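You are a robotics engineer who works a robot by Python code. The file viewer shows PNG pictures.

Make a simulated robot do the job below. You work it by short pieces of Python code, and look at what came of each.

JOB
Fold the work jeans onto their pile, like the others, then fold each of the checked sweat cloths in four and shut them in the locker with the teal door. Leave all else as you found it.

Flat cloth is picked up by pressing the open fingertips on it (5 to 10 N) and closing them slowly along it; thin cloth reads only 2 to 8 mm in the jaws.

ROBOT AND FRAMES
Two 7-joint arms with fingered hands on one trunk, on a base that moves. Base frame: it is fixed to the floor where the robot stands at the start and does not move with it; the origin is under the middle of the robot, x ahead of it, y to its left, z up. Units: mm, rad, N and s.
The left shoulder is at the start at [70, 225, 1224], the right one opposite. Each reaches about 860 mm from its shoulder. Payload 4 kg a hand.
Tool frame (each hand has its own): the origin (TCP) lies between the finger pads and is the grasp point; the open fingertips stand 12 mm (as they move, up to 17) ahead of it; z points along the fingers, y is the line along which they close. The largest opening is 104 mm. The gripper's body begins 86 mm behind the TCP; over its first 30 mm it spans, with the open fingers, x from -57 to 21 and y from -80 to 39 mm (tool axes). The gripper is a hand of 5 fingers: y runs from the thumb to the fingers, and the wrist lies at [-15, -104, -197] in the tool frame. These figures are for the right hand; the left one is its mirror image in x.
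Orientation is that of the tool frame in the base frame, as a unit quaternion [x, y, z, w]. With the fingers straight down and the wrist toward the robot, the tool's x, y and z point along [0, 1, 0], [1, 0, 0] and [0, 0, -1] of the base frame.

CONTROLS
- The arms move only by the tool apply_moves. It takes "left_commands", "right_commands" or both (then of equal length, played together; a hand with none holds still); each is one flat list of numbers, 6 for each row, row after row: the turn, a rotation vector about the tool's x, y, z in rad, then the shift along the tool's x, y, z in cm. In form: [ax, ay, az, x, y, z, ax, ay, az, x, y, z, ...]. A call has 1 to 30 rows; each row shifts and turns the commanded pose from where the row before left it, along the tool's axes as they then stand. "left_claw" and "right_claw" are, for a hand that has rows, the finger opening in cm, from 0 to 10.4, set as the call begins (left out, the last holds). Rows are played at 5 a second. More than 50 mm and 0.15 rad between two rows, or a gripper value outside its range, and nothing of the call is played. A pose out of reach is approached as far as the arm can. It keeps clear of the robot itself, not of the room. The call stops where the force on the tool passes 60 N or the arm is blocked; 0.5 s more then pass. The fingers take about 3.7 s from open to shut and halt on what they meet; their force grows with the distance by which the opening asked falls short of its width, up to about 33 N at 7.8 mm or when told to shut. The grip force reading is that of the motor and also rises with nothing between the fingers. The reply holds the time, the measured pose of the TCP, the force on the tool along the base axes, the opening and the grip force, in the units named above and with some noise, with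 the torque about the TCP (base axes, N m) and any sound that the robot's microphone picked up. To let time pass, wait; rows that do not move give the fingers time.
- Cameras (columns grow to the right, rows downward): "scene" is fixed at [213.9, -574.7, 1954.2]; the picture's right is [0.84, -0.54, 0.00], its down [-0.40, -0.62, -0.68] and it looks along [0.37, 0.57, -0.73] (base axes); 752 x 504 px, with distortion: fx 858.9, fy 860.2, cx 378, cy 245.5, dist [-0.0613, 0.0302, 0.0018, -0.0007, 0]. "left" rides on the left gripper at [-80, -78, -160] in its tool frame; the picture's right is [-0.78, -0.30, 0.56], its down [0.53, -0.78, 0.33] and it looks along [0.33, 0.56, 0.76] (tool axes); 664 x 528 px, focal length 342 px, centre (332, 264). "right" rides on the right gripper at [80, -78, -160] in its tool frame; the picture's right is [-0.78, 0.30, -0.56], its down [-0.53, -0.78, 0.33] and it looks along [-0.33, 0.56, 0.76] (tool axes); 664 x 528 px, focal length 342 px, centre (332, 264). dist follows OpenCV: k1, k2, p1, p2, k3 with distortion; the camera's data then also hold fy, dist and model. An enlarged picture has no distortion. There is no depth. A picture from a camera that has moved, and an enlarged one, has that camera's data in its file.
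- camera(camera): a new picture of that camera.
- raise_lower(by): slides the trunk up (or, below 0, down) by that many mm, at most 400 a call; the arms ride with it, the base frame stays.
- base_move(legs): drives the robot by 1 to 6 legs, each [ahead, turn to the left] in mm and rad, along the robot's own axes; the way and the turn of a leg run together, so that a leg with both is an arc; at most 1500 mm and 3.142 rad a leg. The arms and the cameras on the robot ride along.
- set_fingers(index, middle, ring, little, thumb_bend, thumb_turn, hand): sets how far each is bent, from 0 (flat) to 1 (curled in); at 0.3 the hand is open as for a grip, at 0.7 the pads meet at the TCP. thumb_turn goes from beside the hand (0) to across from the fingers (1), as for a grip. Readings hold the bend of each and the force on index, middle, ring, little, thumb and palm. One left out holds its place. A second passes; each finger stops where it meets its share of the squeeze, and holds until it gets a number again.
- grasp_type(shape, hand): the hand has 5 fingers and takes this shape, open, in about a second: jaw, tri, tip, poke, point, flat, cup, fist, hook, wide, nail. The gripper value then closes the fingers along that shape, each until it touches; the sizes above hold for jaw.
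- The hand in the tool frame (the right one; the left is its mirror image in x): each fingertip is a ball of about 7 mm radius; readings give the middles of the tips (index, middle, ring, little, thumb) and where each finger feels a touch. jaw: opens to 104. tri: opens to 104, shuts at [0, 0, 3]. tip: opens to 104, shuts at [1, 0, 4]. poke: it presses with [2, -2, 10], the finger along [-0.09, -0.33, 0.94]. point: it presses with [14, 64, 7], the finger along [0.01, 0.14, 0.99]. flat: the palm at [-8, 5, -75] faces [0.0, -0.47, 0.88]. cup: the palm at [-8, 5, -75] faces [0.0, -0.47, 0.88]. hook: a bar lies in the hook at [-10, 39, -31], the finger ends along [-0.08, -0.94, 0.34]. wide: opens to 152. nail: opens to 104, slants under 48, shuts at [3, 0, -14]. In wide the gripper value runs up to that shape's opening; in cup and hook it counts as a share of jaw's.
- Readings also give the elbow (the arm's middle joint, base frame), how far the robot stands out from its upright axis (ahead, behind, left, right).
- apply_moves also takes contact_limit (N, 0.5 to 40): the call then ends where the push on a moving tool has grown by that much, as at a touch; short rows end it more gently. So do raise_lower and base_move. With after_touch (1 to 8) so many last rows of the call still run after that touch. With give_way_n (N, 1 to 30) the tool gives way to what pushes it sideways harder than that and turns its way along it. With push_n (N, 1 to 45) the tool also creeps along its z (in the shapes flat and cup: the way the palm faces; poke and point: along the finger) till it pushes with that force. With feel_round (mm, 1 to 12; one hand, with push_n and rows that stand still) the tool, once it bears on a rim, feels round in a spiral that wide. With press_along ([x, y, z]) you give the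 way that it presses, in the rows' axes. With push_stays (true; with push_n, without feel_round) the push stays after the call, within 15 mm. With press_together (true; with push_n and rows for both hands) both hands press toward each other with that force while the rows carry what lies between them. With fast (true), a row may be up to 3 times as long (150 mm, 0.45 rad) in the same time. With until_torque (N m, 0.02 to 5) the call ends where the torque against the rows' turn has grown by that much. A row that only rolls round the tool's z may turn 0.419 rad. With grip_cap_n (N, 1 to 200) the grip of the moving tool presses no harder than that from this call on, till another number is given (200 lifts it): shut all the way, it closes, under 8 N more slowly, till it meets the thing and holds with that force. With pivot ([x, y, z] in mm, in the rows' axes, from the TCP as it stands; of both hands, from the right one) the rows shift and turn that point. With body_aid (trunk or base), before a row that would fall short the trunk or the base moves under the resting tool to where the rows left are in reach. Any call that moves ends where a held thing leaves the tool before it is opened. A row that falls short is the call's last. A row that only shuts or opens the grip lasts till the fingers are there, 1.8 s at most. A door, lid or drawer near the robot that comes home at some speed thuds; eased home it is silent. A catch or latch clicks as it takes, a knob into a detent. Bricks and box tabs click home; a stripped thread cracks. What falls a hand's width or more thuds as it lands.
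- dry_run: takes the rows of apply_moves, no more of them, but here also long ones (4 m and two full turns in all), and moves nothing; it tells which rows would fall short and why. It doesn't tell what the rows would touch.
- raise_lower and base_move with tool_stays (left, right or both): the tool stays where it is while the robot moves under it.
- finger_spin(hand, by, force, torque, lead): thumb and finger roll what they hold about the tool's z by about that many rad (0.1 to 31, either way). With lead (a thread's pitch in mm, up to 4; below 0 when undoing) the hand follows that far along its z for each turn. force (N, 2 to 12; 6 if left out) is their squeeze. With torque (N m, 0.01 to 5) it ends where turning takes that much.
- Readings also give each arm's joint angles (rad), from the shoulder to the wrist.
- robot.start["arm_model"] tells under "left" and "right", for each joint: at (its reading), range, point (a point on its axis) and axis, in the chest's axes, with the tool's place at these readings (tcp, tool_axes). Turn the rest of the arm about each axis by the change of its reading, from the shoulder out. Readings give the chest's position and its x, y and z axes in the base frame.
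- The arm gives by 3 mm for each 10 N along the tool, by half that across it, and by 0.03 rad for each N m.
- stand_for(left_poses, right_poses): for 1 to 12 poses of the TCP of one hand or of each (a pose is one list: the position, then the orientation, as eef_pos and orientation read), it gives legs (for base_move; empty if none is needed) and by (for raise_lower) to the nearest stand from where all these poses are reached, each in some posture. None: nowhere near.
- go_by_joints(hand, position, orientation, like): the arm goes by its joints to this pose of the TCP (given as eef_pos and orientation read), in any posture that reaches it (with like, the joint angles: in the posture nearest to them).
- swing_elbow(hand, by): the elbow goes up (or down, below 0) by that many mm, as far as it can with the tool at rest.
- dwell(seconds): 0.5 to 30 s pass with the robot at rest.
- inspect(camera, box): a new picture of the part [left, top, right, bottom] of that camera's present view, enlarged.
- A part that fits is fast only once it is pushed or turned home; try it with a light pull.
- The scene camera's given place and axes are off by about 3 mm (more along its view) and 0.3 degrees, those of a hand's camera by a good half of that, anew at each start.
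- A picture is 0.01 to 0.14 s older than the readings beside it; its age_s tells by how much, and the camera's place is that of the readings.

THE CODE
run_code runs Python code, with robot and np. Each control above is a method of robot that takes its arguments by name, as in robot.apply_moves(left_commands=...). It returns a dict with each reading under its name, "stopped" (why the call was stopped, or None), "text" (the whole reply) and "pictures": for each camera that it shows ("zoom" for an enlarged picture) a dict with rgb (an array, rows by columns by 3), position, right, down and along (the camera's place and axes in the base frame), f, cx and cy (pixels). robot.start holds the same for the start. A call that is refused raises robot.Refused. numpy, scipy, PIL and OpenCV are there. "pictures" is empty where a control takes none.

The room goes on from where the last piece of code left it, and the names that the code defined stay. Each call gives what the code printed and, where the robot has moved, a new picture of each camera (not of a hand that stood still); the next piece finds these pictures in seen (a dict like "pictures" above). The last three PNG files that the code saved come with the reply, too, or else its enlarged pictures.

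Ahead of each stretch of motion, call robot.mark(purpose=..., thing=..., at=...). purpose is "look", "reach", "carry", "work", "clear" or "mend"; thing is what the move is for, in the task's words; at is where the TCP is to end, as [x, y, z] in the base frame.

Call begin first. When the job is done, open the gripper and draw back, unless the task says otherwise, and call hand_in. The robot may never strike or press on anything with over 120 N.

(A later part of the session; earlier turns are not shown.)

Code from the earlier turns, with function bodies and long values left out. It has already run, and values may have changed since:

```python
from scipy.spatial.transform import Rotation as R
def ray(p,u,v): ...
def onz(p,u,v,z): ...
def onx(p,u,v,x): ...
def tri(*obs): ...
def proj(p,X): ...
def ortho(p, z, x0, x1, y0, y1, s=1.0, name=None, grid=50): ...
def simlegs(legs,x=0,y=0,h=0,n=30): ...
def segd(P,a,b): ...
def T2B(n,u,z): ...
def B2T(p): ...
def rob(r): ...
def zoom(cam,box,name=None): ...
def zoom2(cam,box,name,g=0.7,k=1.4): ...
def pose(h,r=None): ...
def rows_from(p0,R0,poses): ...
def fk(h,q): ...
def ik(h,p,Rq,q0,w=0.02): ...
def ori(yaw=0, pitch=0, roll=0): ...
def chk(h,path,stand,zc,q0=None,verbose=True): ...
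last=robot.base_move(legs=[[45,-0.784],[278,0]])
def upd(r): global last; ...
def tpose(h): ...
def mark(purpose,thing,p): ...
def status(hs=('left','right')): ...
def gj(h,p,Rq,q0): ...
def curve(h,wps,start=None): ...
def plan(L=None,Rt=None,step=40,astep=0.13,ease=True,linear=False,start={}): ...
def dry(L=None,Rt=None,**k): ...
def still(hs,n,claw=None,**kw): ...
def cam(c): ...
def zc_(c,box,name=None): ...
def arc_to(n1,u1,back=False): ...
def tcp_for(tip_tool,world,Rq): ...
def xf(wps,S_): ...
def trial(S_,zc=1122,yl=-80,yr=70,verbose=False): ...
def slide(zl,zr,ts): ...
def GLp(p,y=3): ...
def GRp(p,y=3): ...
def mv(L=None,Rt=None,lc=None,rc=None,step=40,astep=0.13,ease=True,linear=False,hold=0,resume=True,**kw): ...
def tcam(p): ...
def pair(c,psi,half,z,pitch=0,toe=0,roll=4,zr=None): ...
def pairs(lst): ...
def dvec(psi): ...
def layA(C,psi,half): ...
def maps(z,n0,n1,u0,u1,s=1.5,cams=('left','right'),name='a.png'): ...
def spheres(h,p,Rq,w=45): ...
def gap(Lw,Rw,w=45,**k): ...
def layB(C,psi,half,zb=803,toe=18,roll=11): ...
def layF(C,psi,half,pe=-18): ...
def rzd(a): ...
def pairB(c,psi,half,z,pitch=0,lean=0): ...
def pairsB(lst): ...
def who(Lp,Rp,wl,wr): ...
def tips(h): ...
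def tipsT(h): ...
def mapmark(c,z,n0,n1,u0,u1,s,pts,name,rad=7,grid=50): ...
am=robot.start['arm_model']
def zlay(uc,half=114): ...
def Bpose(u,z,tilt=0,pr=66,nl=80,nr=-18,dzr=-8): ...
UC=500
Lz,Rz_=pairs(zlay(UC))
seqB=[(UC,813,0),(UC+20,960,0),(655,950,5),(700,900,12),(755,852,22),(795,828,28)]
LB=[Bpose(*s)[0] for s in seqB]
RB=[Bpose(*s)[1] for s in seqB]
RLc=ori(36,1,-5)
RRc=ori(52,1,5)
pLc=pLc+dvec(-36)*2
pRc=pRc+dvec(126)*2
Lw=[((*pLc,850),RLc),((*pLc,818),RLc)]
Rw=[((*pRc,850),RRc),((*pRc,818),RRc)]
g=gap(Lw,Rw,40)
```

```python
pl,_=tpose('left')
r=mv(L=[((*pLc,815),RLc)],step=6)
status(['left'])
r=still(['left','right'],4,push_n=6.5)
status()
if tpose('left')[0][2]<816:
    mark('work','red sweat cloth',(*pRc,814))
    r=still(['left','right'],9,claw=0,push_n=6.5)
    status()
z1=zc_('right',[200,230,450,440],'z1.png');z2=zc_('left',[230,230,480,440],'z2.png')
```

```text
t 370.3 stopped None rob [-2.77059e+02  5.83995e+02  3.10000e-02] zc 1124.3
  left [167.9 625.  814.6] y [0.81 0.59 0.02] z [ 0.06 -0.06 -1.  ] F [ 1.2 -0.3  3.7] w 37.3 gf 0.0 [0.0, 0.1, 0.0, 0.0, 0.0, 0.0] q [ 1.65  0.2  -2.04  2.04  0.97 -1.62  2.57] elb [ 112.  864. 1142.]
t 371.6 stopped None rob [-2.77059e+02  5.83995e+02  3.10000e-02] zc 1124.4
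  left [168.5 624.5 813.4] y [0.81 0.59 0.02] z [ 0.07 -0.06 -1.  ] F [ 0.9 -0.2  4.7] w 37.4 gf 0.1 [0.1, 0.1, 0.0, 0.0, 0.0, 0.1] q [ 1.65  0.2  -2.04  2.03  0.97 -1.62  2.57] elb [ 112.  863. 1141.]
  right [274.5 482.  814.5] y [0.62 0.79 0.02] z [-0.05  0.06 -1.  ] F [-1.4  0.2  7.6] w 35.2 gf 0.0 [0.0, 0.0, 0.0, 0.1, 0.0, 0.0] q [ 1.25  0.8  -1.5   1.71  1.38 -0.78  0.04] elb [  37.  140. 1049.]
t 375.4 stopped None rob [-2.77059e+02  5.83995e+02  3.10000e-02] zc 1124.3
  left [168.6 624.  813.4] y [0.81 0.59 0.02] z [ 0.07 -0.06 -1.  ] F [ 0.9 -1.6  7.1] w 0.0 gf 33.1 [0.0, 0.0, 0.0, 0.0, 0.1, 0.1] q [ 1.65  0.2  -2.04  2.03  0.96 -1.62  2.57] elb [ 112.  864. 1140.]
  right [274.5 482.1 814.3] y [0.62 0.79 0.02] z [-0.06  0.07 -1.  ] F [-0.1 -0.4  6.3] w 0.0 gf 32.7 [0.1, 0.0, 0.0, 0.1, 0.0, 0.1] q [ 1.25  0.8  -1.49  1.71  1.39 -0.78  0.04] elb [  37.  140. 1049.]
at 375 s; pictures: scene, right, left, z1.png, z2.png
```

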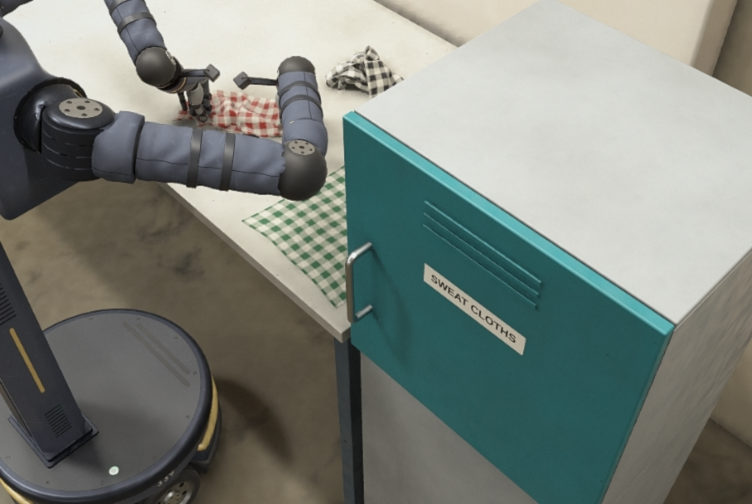

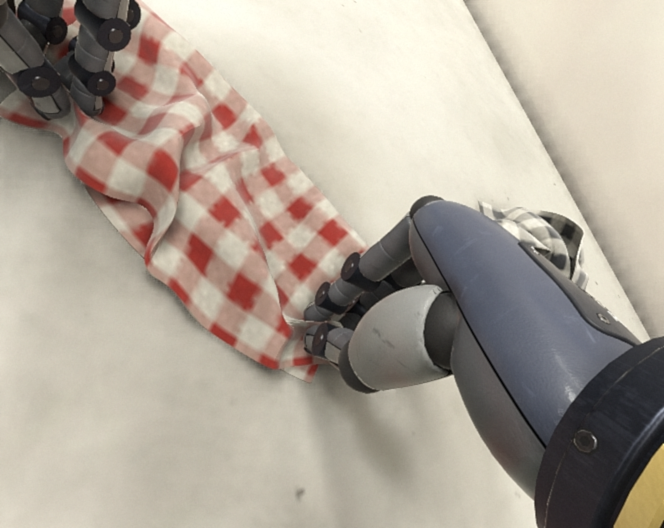

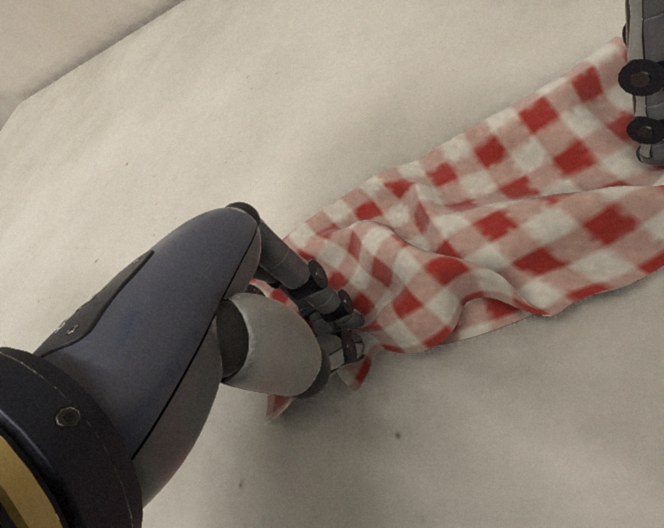

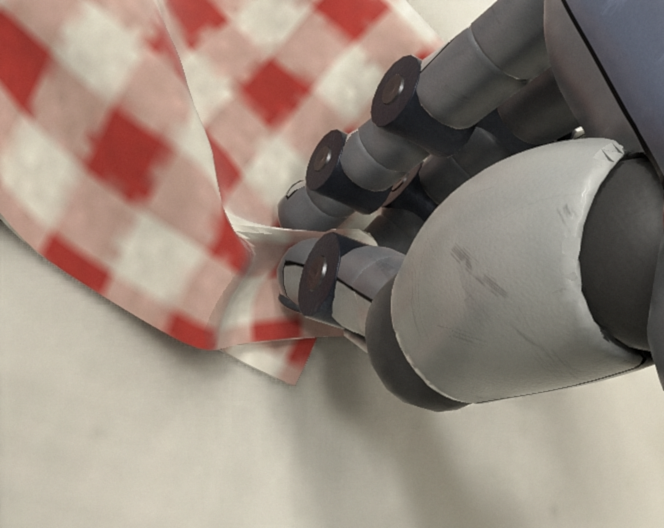

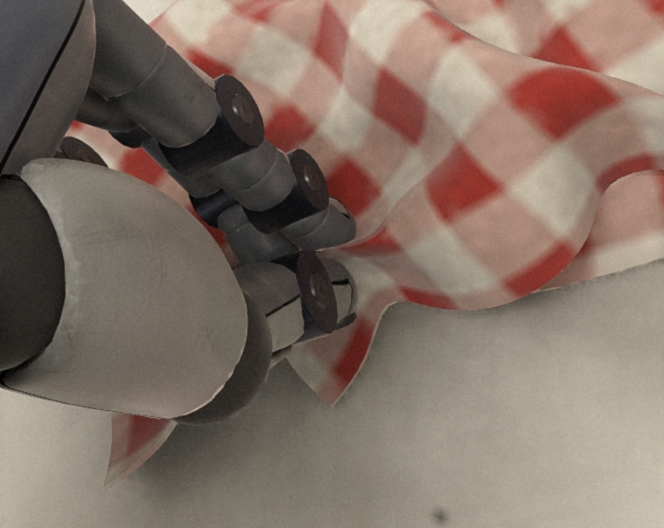

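```python
Lw,Rw=pairs([((222,553),37,95,870,1,8,5),((215,545),28,109,960,2,8,5),((175,517),2,113,1078,2,8,5)])
dry(Lw,Rw);print(gap(Lw,Rw,0))
mark('work','red sweat cloth',Rw[-1][0])
r=mv(Lw,Rw,step=28)
status()
zs=zc_('scene',[100,0,340,180],'zs.png')
```

```text
9 rows: ['every row is in reach']
28
t 378.5 stopped None rob [-2.77059e+02  5.83995e+02  3.10000e-02] zc 1124.0
  left [ 171.8  630.3 1076.6] y [ 0.99 -0.11  0.03] z [ 0.02 -0.09 -1.  ] F [ 1.6 -3.7 -1.3] w 0.0 gf 32.7 [0.0, 0.0, 0.1, 0.0, 0.0, 0.0] q [ 2.12  0.6  -1.64  2.15  1.42 -1.35  1.5 ] elb [  25.  982. 1270.]
  right [ 179.8  404.1 1075.4] y [0.98 0.17 0.03] z [ 0.02  0.1  -1.  ] F [ 0.6  4.5 -1.4] w 0.0 gf 32.6 [0.1, 0.1, 0.0, 0.1, 0.1, 0.0] q [ 1.78  1.08 -1.26  2.25  1.41 -1.48  1.07] elb [ -28.   78. 1165.]
at 379 s; pictures: scene, right, left, zs.png
```

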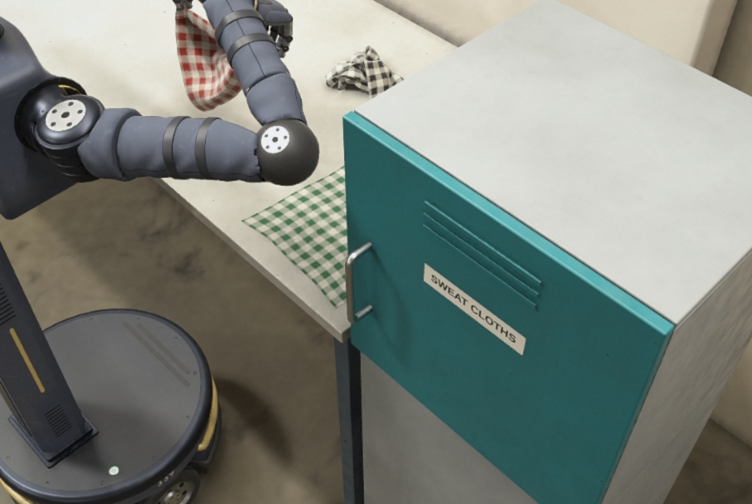

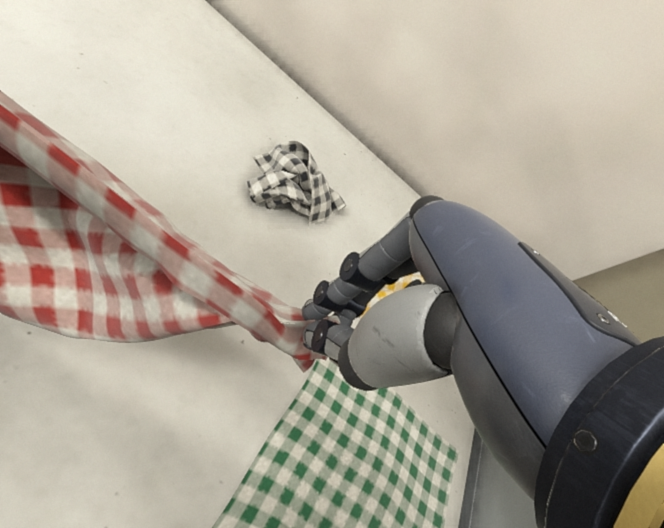

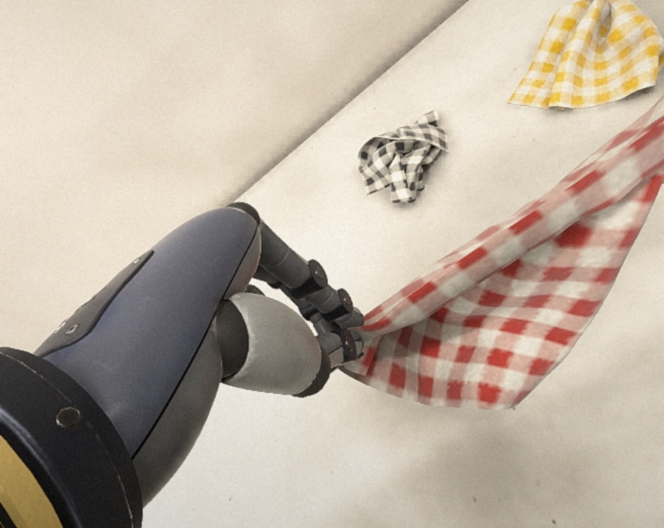

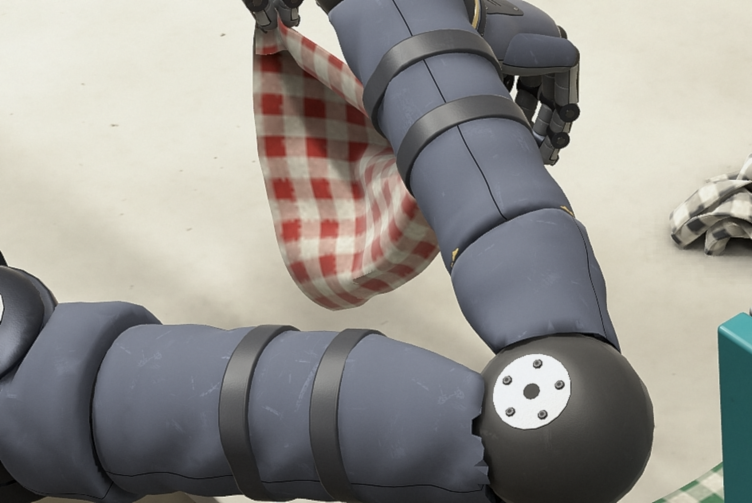

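```python
zr=zc_('right',[180,230,380,400],'zr.png');zl=zc_('left',[320,150,664,430],'zl.png');zr2=zc_('right',[0,80,340,380],'zr2.png')
```

```text
at 380 s; pictures: zr.png, zl.png, zr2.png
```

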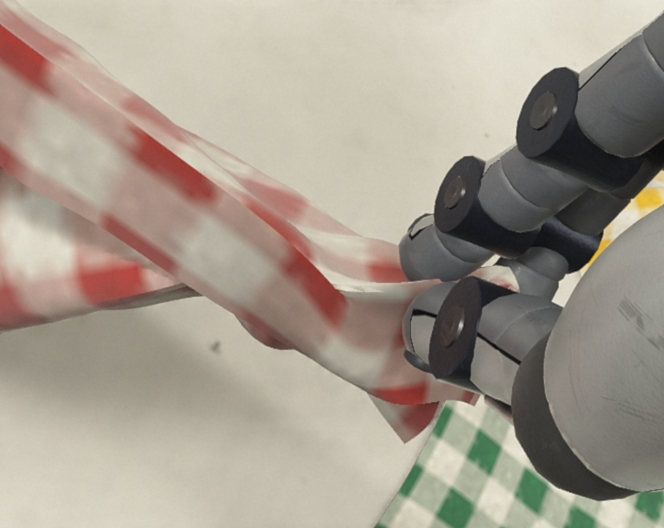

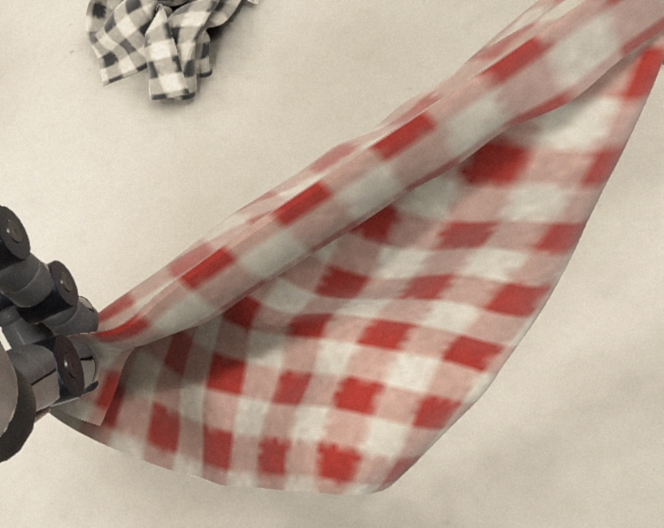

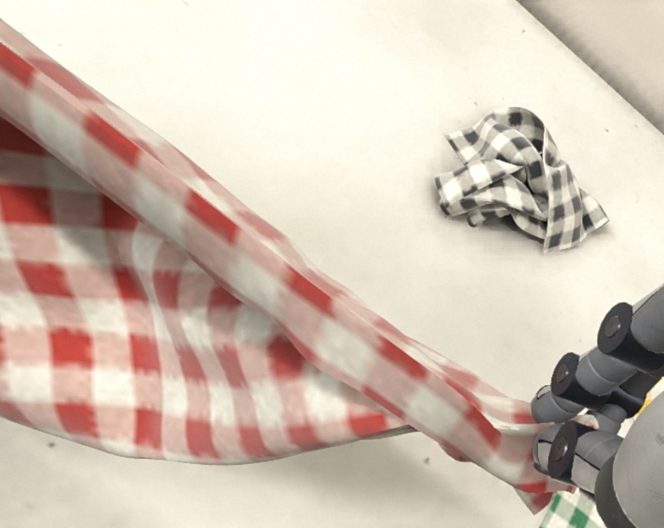

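```python
Lw,Rw=pairs([((270,517),0,113,1045,4,8,5),((262,517),0,113,985,6,8,5),((190,517),0,113,890,10,8,5),((118,517),0,113,826,10,8,5)])
Lw[-1]=((118,630,835),Lw[-1][1])
dry(Lw,Rw)
mark('mend','red sweat cloth',Rw[-1][0])
r=mv(Lw,Rw,step=30)
r=mv(Rt=[((114,403,826),Rw[-1][1])],rc=26,step=2,hold=3)
Lh=tpose('left')[1]
r=mv([((117,635,836),Lh),((108,688,838),Lh)],[((112,400,860),ori(8,6,5)),((115,440,880),ori(8,2,5))],rc=37,step=14)
status()
maps(805,30,380,370,740,1.9,('left','right'),'a.png')
```

```text
11 rows: ['right hand would fall short: row 10, 11 (row 10: joint 4 at its end (1 is at the shoulder); short by 9.0 mm and 0.0 rad; the last pose is in reach with the trunk moved by 50.0 mm; with body_aid the robot looks for a place from which the rows are in reach)']
SHORT ['right hand out of reach, approached as far as the arm can: row 13 (row 13: joint 4 at its end (1 is at the shoulder); short by 11.0 mm and 0.0 rad)']
SHORT ['right hand out of reach, approached as far as the arm can: row 4 (row 4: joint 4 at its end (1 is at the shoulder); short by 4.0 mm and 0.0 rad)']
SHORT ['right hand out of reach, approached as far as the arm can: row 1 (row 1: joint 4 at its end (1 is at the shoulder); short by 6.0 mm and 0.0 rad)']
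t 384.7 stopped None rob [-2.77059e+02  5.83995e+02  3.10000e-02] zc 1124.1
  left [128.8 630.4 839.7] y [ 0.98 -0.13  0.17] z [ 0.16 -0.11 -0.98] F [ 0.9 -2.5 -0.5] w 0.0 gf 32.4 [0.0, 0.1, 0.1, 0.1, 0.0, 0.0] q [ 1.55  0.53 -2.02  2.4   0.38 -1.44  1.97] elb [  76.  966. 1110.]
  right [137.1 402.  836. ] y [0.97 0.14 0.17] z [ 0.15  0.11 -0.98] F [-0.3  0.2 -0.4] w 36.1 gf 0.0 [0.0, 0.1, 0.0, 0.0, 0.1, 0.0] q [ 1.13  1.22 -1.63  2.51  0.29 -1.14  1.48] elb [ -75.   56. 1067.]
at 385 s; pictures: scene, right, left, a.png
```

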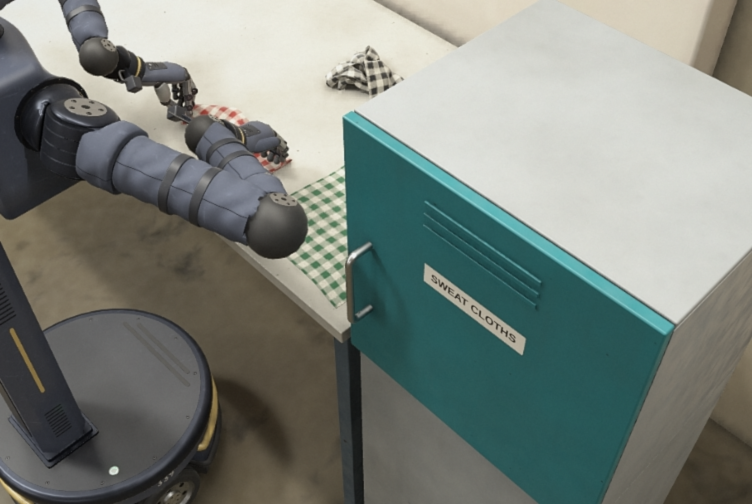

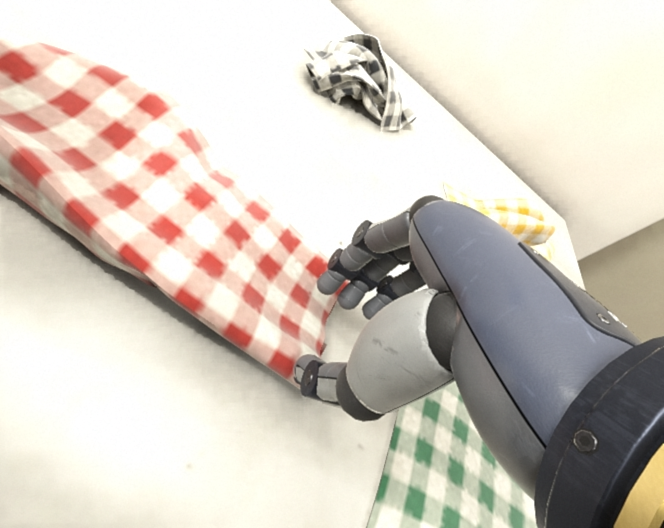

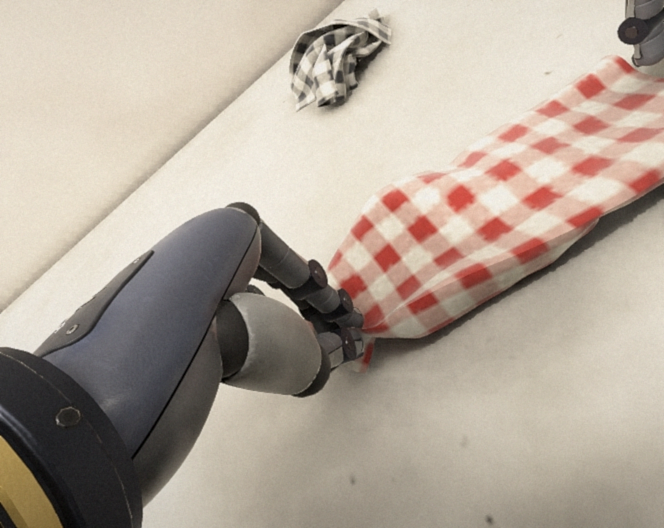

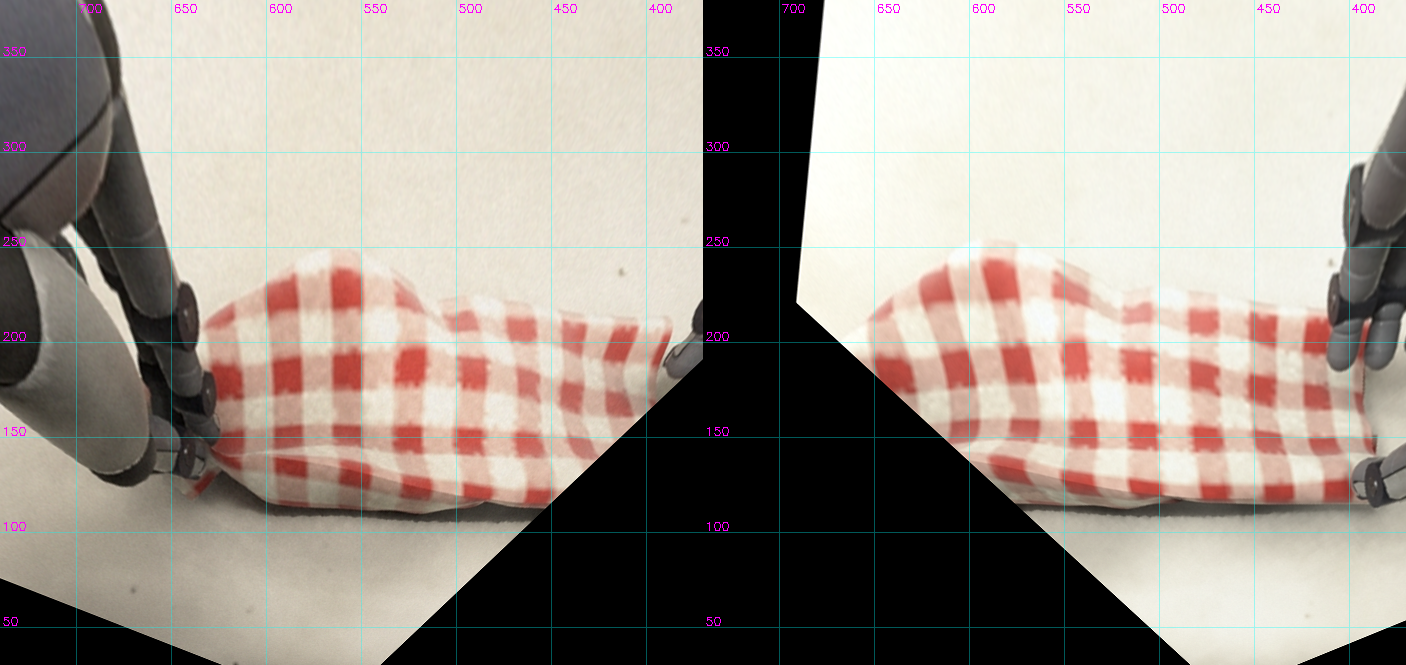

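```python
def go(Lw=None,Rw=None,gmin=12,w=40,**kw):
    # dry-run first; move only if every row is in reach and the hands stay apart
    k={a:kw[a] for a in ('step','astep','ease','linear') if a in kw}
    o=plan(Lw,Rw,**k);n=len(list(o.values())[0][1])
    if n>30:
        k2=dict(k);k2['step']=k.get('step',40)*n/26;k2['astep']=k.get('astep',0.13)*n/26;o=plan(Lw,Rw,**k2)
    d=robot.dry_run(**{h+'_commands':v[0] for h,v in o.items()})
    ok='every row is in reach' in d['text'] and 'fall short' not in d['text']
    m=len(Lw or Rw)
    g=gap(Lw or [tpose('left')]*m,Rw or [tpose('right')]*m,w)
    if not ok or g<gmin:
        raise RuntimeError('not moved: gap %s; %s'%(g,[l for l in d['text'].split('\n') if 'fingertips' not in l]))
    return mv(Lw,Rw,**kw)
Lw=[((165,640,930),ori(-8,6,-5)),((215,630,1080),ori(-8,6,-5)),((250,610,1190),ori(-8,10,-5))]
Rw=[((160,395,880),ori(8,6,12)),((220,395,930),ori(6,4,30)),((250,400,965),ori(5,2,50))]
mark('mend','red sweat cloth',Lw[-1][0])
r=go(Lw,Rw,rc=60,step=32)
mark('carry','red sweat cloth',(47,596,1190))
r=upd(robot.base_move(legs=[[-203,-0.031]]))
status()
zs=zc_('scene',[40,0,320,220],'zs.png')
```

```text
t 390.1 stopped None rob [-4.81431e+02  5.76045e+02 -2.00000e-03] zc 1124.3
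  left [  47.   589.9 1189.4] y [ 0.97 -0.17  0.18] z [ 0.16 -0.11 -0.98] F [ 0.2 -0.4  0.1] w 0.0 gf 33.1 [0.0, 0.0, 0.0, 0.1, 0.0, 0.0] q [ 2.17  0.49 -1.53  1.78  1.43 -1.37  1.22] elb [-162.  938. 1295.]
  right [ 42.3 380.9 964.6] y [1.   0.05 0.03] z [-0.02  0.76 -0.65] F [-0.2  1.7 -0.9] w 57.8 gf 0.0 [0.1, 0.0, 0.0, 0.0, 0.1, 0.0] q [ 1.3   1.31 -1.41  1.99  1.76 -0.48  0.73] elb [-312.   37. 1099.]
at 390 s; pictures: scene, right, left, zs.png
```

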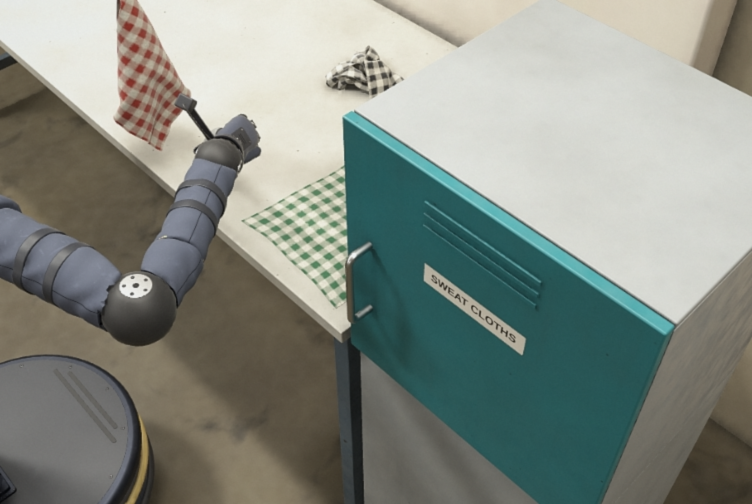

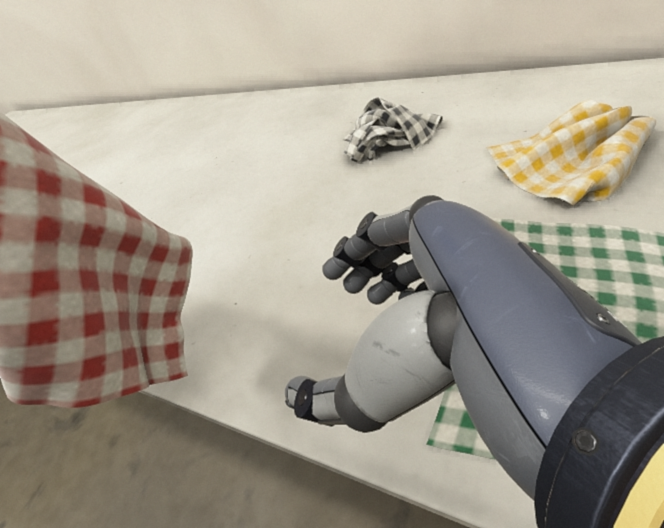

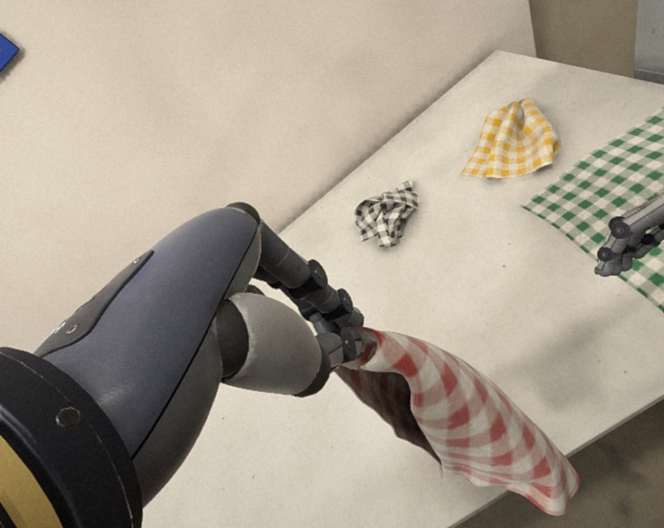

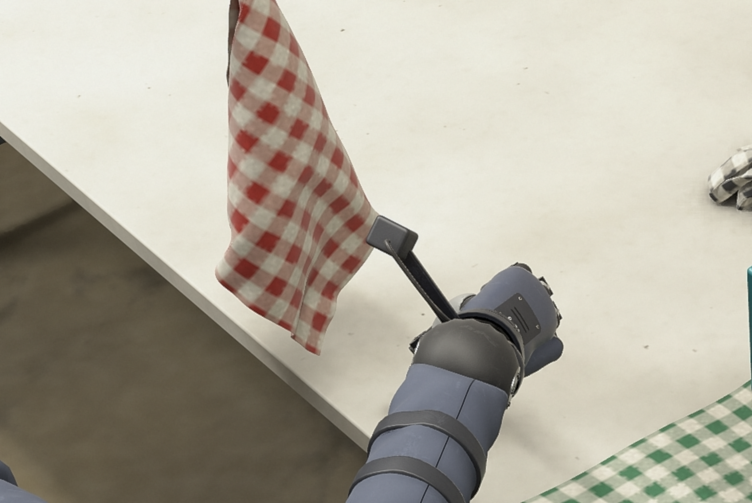

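```python
zs=zc_('scene',[70,0,230,165],'zs.png');zl=zc_('left',[320,310,600,528],'zl.png');zr=zc_('right',[0,100,260,420],'zr.png')
print(np.round(zr['position']),np.round(zl['position']))
```

```text
[ -37.  306. 1128.] [ -69.  544. 1340.]
at 395 s; pictures: zs.png, zl.png, zr.png
```

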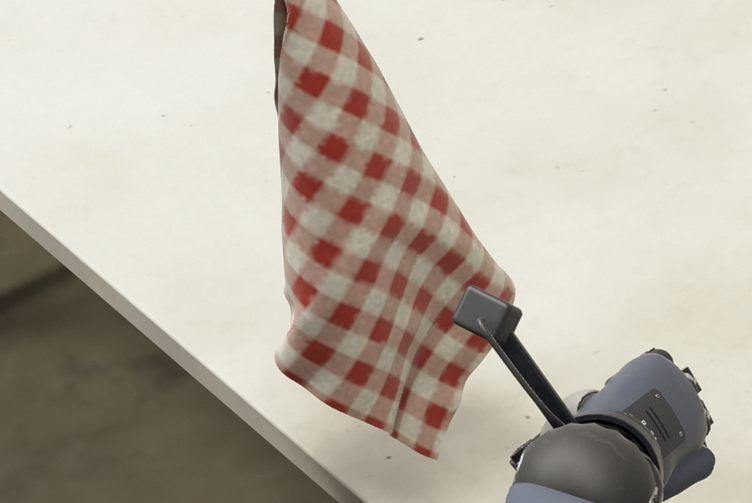

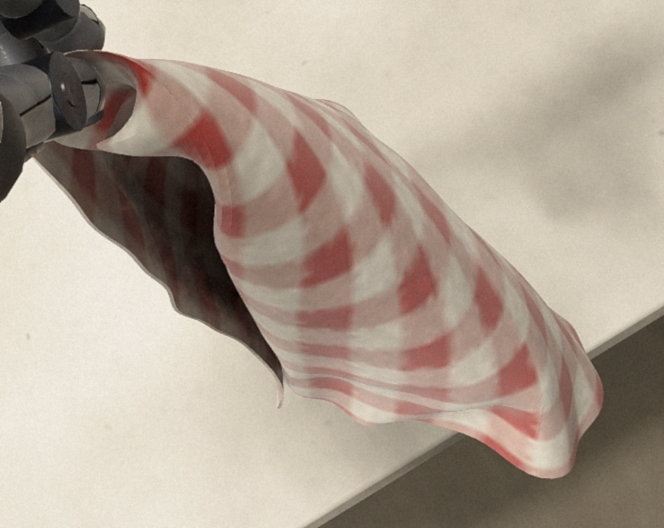

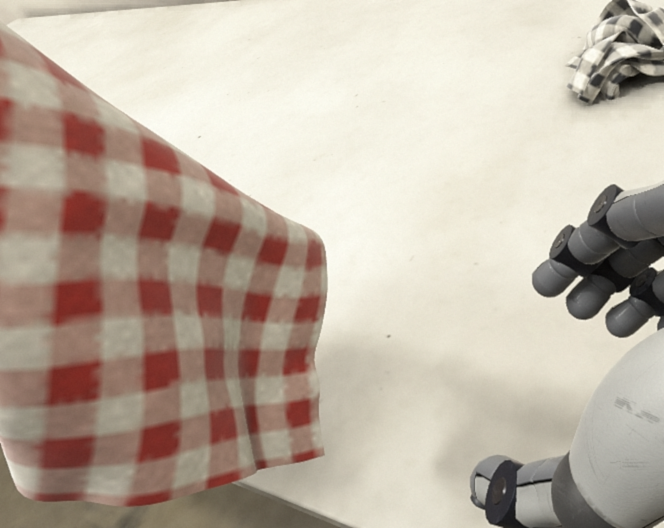

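```python
print('bottom corner',tri((zs,437,460),(zr,324,455)))
print('near lobe',tri((zs,278,360),(zr,22,497),(zl,548,478)))
print('far lobe',tri((zs,515,290),(zr,322,240)))
# red slivers along the near-lower edge
for a,b in [((424,450),(305,457)),((378,423),(222,478)),((345,408),(150,502)),((305,383),(58,497))]:
    print(tri((zs,*a),(zr,*b)))
zs2=zc_('scene',[105,85,195,160],'zs2.png');zr2=zc_('right',[0,300,200,420],'zr2.png');zl2=zc_('left',[430,430,590,528],'zl2.png')
```

```text
bottom corner (array([ 14.6, 512.5, 877.8]), [2.3, 2.3])
near lobe (array([-48.4, 567.5, 957.5]), [3.9, 4.8, 2.0])
far lobe (array([159.2, 632.6, 868.9]), [1.6, 1.6])
(array([  8. , 512.3, 890.1]), [1.8, 1.8])
(array([-18.4, 509.2, 929.9]), [1.6, 1.6])
(array([-36.8, 508.3, 953. ]), [1.6, 1.6])
(array([-47.6, 529.8, 967.1]), [2.6, 2.6])
at 397 s; pictures: zs2.png, zr2.png, zl2.png
```

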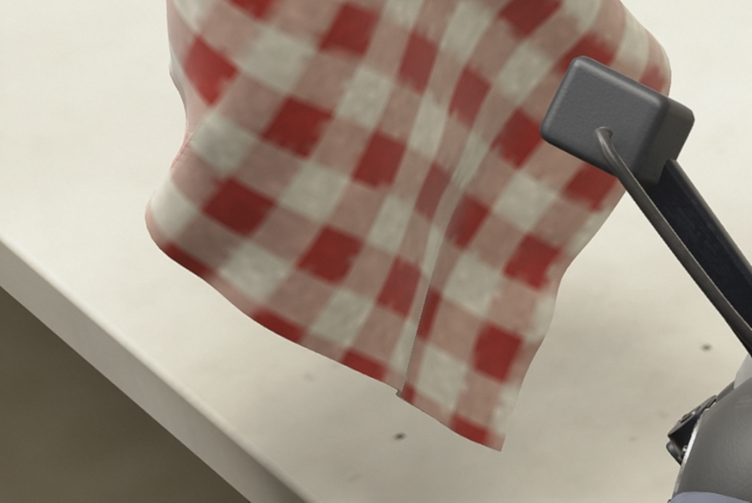

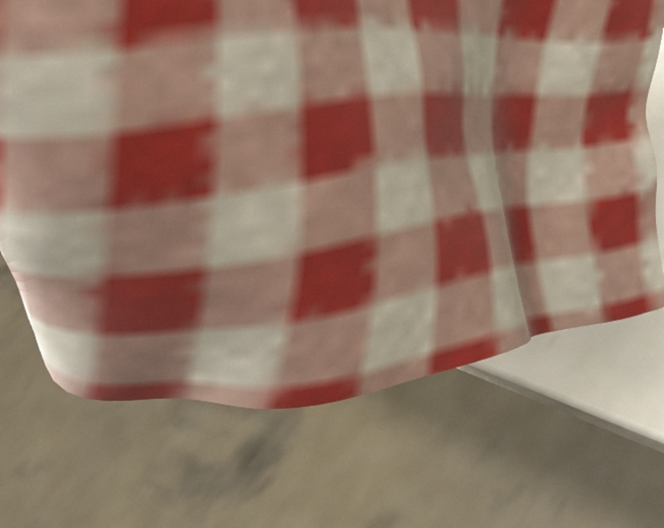

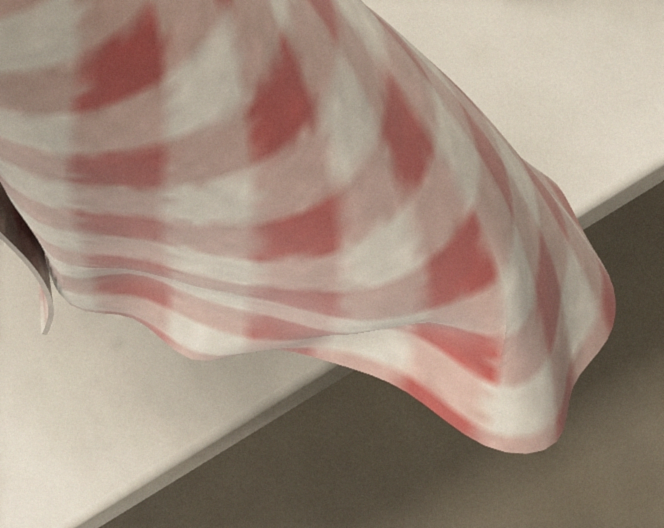

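```python
Lw=[((130,540,1165),ori(-50,10,0)),((175,505,1115),ori(-72,10,4)),((180,560,1030),ori(-72,8,4)),((185,650,935),ori(-68,8,2)),((185,735,880),ori(-60,8,0))]
Rw=[((50,340,965),ori(5,2,38)),((60,315,960),ori(5,2,25)),((80,325,950),ori(5,2,15)),((100,370,935),ori(5,2,8)),((115,425,915),ori(5,2,5))]
mark('mend','red sweat cloth',Lw[-1][0])
r=go(Lw,Rw,rc=38,step=30)
status()
maps(806,0,330,370,740,1.9,('left','right'),'a.png')
zs=zc_('scene',[140,60,320,200],'zs.png')
```

```text
t 401.7 stopped None rob [-4.81431e+02  5.76045e+02 -2.00000e-03] zc 1123.8
  left [185.  734.8 880.2] y [ 0.49 -0.86  0.14] z [ 0.07 -0.13 -0.99] F [ 1.9 -2.2  0.9] w 0.0 gf 32.8 [0.0, 0.1, 0.1, 0.1, 0.1, 0.1] q [ 1.32  0.68 -1.34  1.21  1.84 -0.92 -0.7 ] elb [-146.  992. 1063.]
  right [114.7 425.3 915.3] y [1.   0.09 0.04] z [ 0.03  0.09 -1.  ] F [-1.   1.6 -1.7] w 38.9 gf 0.1 [0.0, 0.0, 0.0, 0.0, 0.0, 0.0] q [ 1.48  0.8  -1.51  1.84  0.97 -1.14  1.09] elb [-170.  127. 1103.]
at 402 s; pictures: scene, right, left, a.png, zs.png
```

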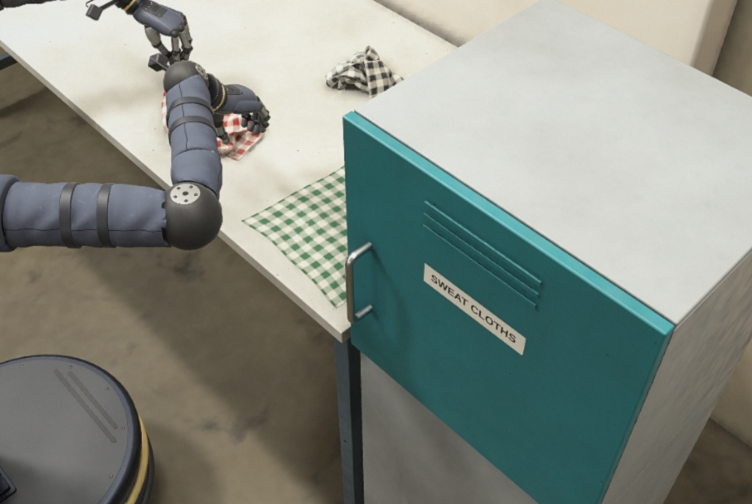

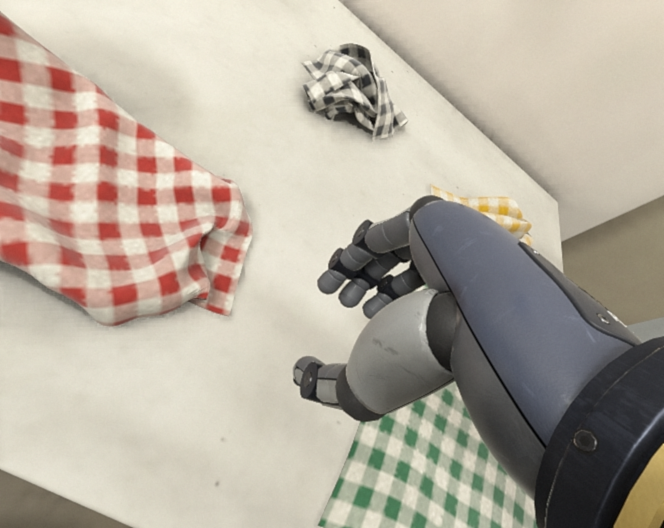

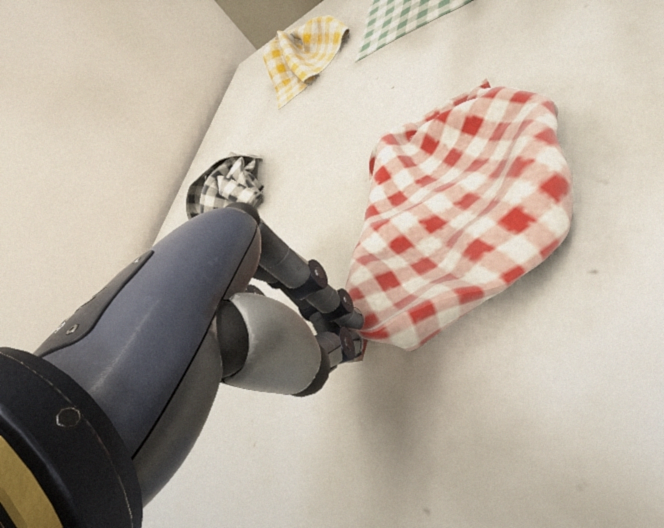

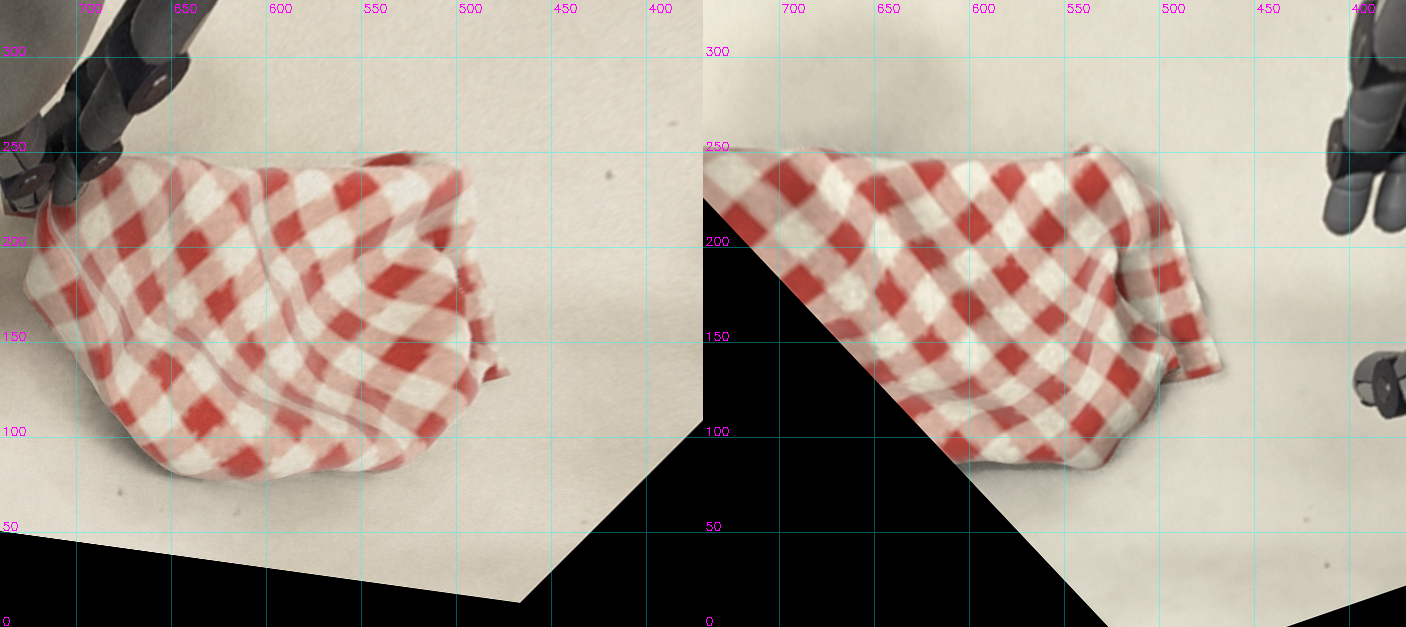

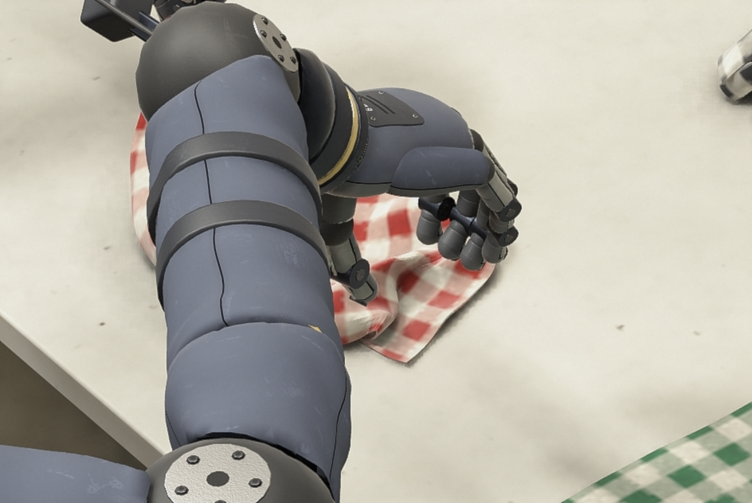

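```python
zr=zc_('right',[140,150,280,330],'zr.png');zl=zc_('left',[350,70,510,210],'zl.png')
```

```text
at 402 s; pictures: zr.png, zl.png
```

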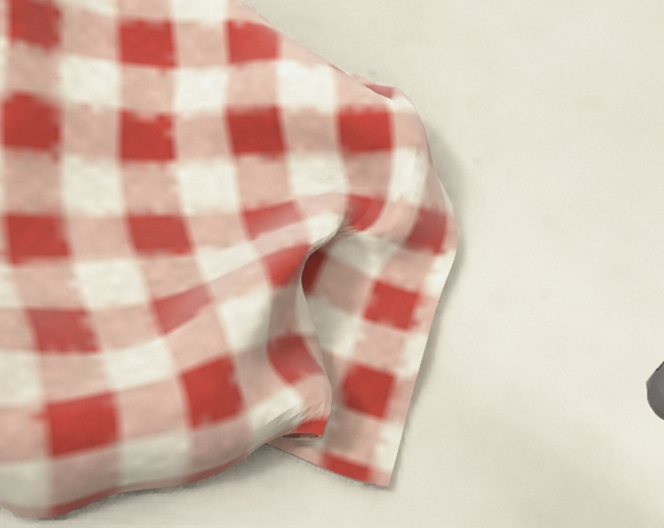

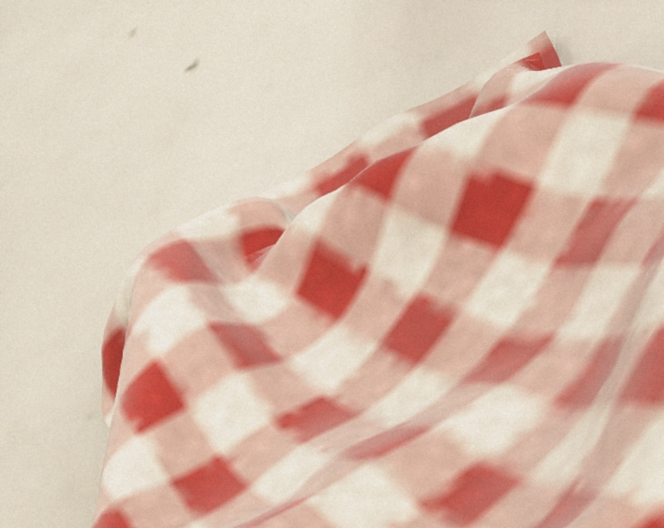

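```python
print('s118 e11',tri((zr,365,130),(zl,155,397)))
print('s118 e41',tri((zr,255,130),(zl,207,485)))
print('s148 e41',tri((zr,253,40),(zl,112,522)))
print('s88 e11',tri((zr,425,230),(zl,175,258)),tri((zr,365,210),(zl,175,258)))
print('s148 e11',tri((zr,378,91),(zl,113,360)))
print('corner',tri((zr,390,487),(zl,545,32)))
for z in (812,820,828): print(z,onz(zr,325,72,z).round(1),onz(zr,400,90,z).round(1))
```

```text
s118 e11 (array([241.6, 538.1, 791.4]), [1.8, 1.8])
s118 e41 (array([225.2, 565.9, 780.5]), [0.3, 0.3])
s148 e41 (array([244.5, 582.7, 794.4]), [0.5, 0.5])
s88 e11 (array([225.7, 502.1, 800.9]), [6.8, 6.8]) (array([213.4, 519.3, 813.5]), [9.3, 9.3])
s148 e11 (array([243.5, 539.6, 810.6]), [1.5, 1.5])
corner (array([135.6, 465.7, 801.7]), [1.8, 1.8])
812 [237.9 555.1 812. ] [250.1 534.8 812. ]
820 [231.5 552.9 820. ] [243.4 533.2 820. ]
828 [225.2 550.7 828. ] [236.7 531.6 828. ]
at 402 s; pictures: none, as the robot has not moved
```

```python
print('s118 e11',tri((zr,365,130),(zl,175,258)))
print('s118 e41',tri((zr,255,130),(zl,243,345)))
print('s148 e41',tri((zr,253,40),(zl,155,397)))
print('s148 e71',tri((zr,147,42),(zl,207,485)))
print('s88 e11',tri((zr,425,230),(zl,340,175)),tri((zr,365,210),(zl,260,240)))
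print('s58 e11',tri((zr,392,302),(zl,450,113)),tri((zr,392,302),(zl,340,175)))
```

```text
s118 e11 (array([215.1, 531. , 828.1]), [0.8, 0.8])
s118 e41 (array([199.7, 555.6, 816.4]), [1.6, 1.6])
s148 e41 (array([218.5, 571.6, 824.6]), [2.7, 2.7])
s148 e71 (array([205.4, 594.3, 813.7]), [1.5, 1.5])
s88 e11 (array([190.4, 501.2, 818.2]), [12.6, 12.6]) (array([200.4, 518.1, 814. ]), [1.3, 1.3])
s58 e11 (array([162.9, 496.3, 819.4]), [12.8, 12.8]) (array([183.7, 495.8, 806.7]), [1.1, 1.1])
at 402 s; pictures: none, as the robot has not moved
```

```python
RRm=ori(14,1,4)
mark('mend','red sweat cloth',(223,554,814))
r=go(None,[((185,510,890),ori(10,1,4)),((223,554,850),RRm)],rc=41,step=30)
z0=zc_('right',[170,200,450,430],'z0.png')
def press(hs,tg,z=815.5,f=6.5):
    # plain rows down to just touching, then settle on the push
    a={h:[((*tg[h][0][:2],z),tg[h][1])] for h in hs}
    r=mv(a.get('left'),a.get('right'),step=12)
    return still(hs,3,push_n=f)
r=press(['right'],{'right':((223,554),RRm)})
status(['right'])
z1=zc_('right',[170,200,450,430],'z1.png')
```

```text
t 405.9 stopped None rob [-4.81431e+02  5.76045e+02 -2.00000e-03] zc 1124.4
  right [223.7 554.5 812.9] y [0.97 0.24 0.02] z [ 0.    0.07 -1.  ] F [-2.2  1.   5. ] w 41.7 gf 0.3 [0.0, 0.0, 0.0, 0.0, 0.0, 0.0] q [ 1.34  0.25 -1.54  1.08  0.99 -0.87  0.77] elb [ -96.  288. 1050.]
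at 406 s; pictures: scene, right, z0.png, z1.png
```

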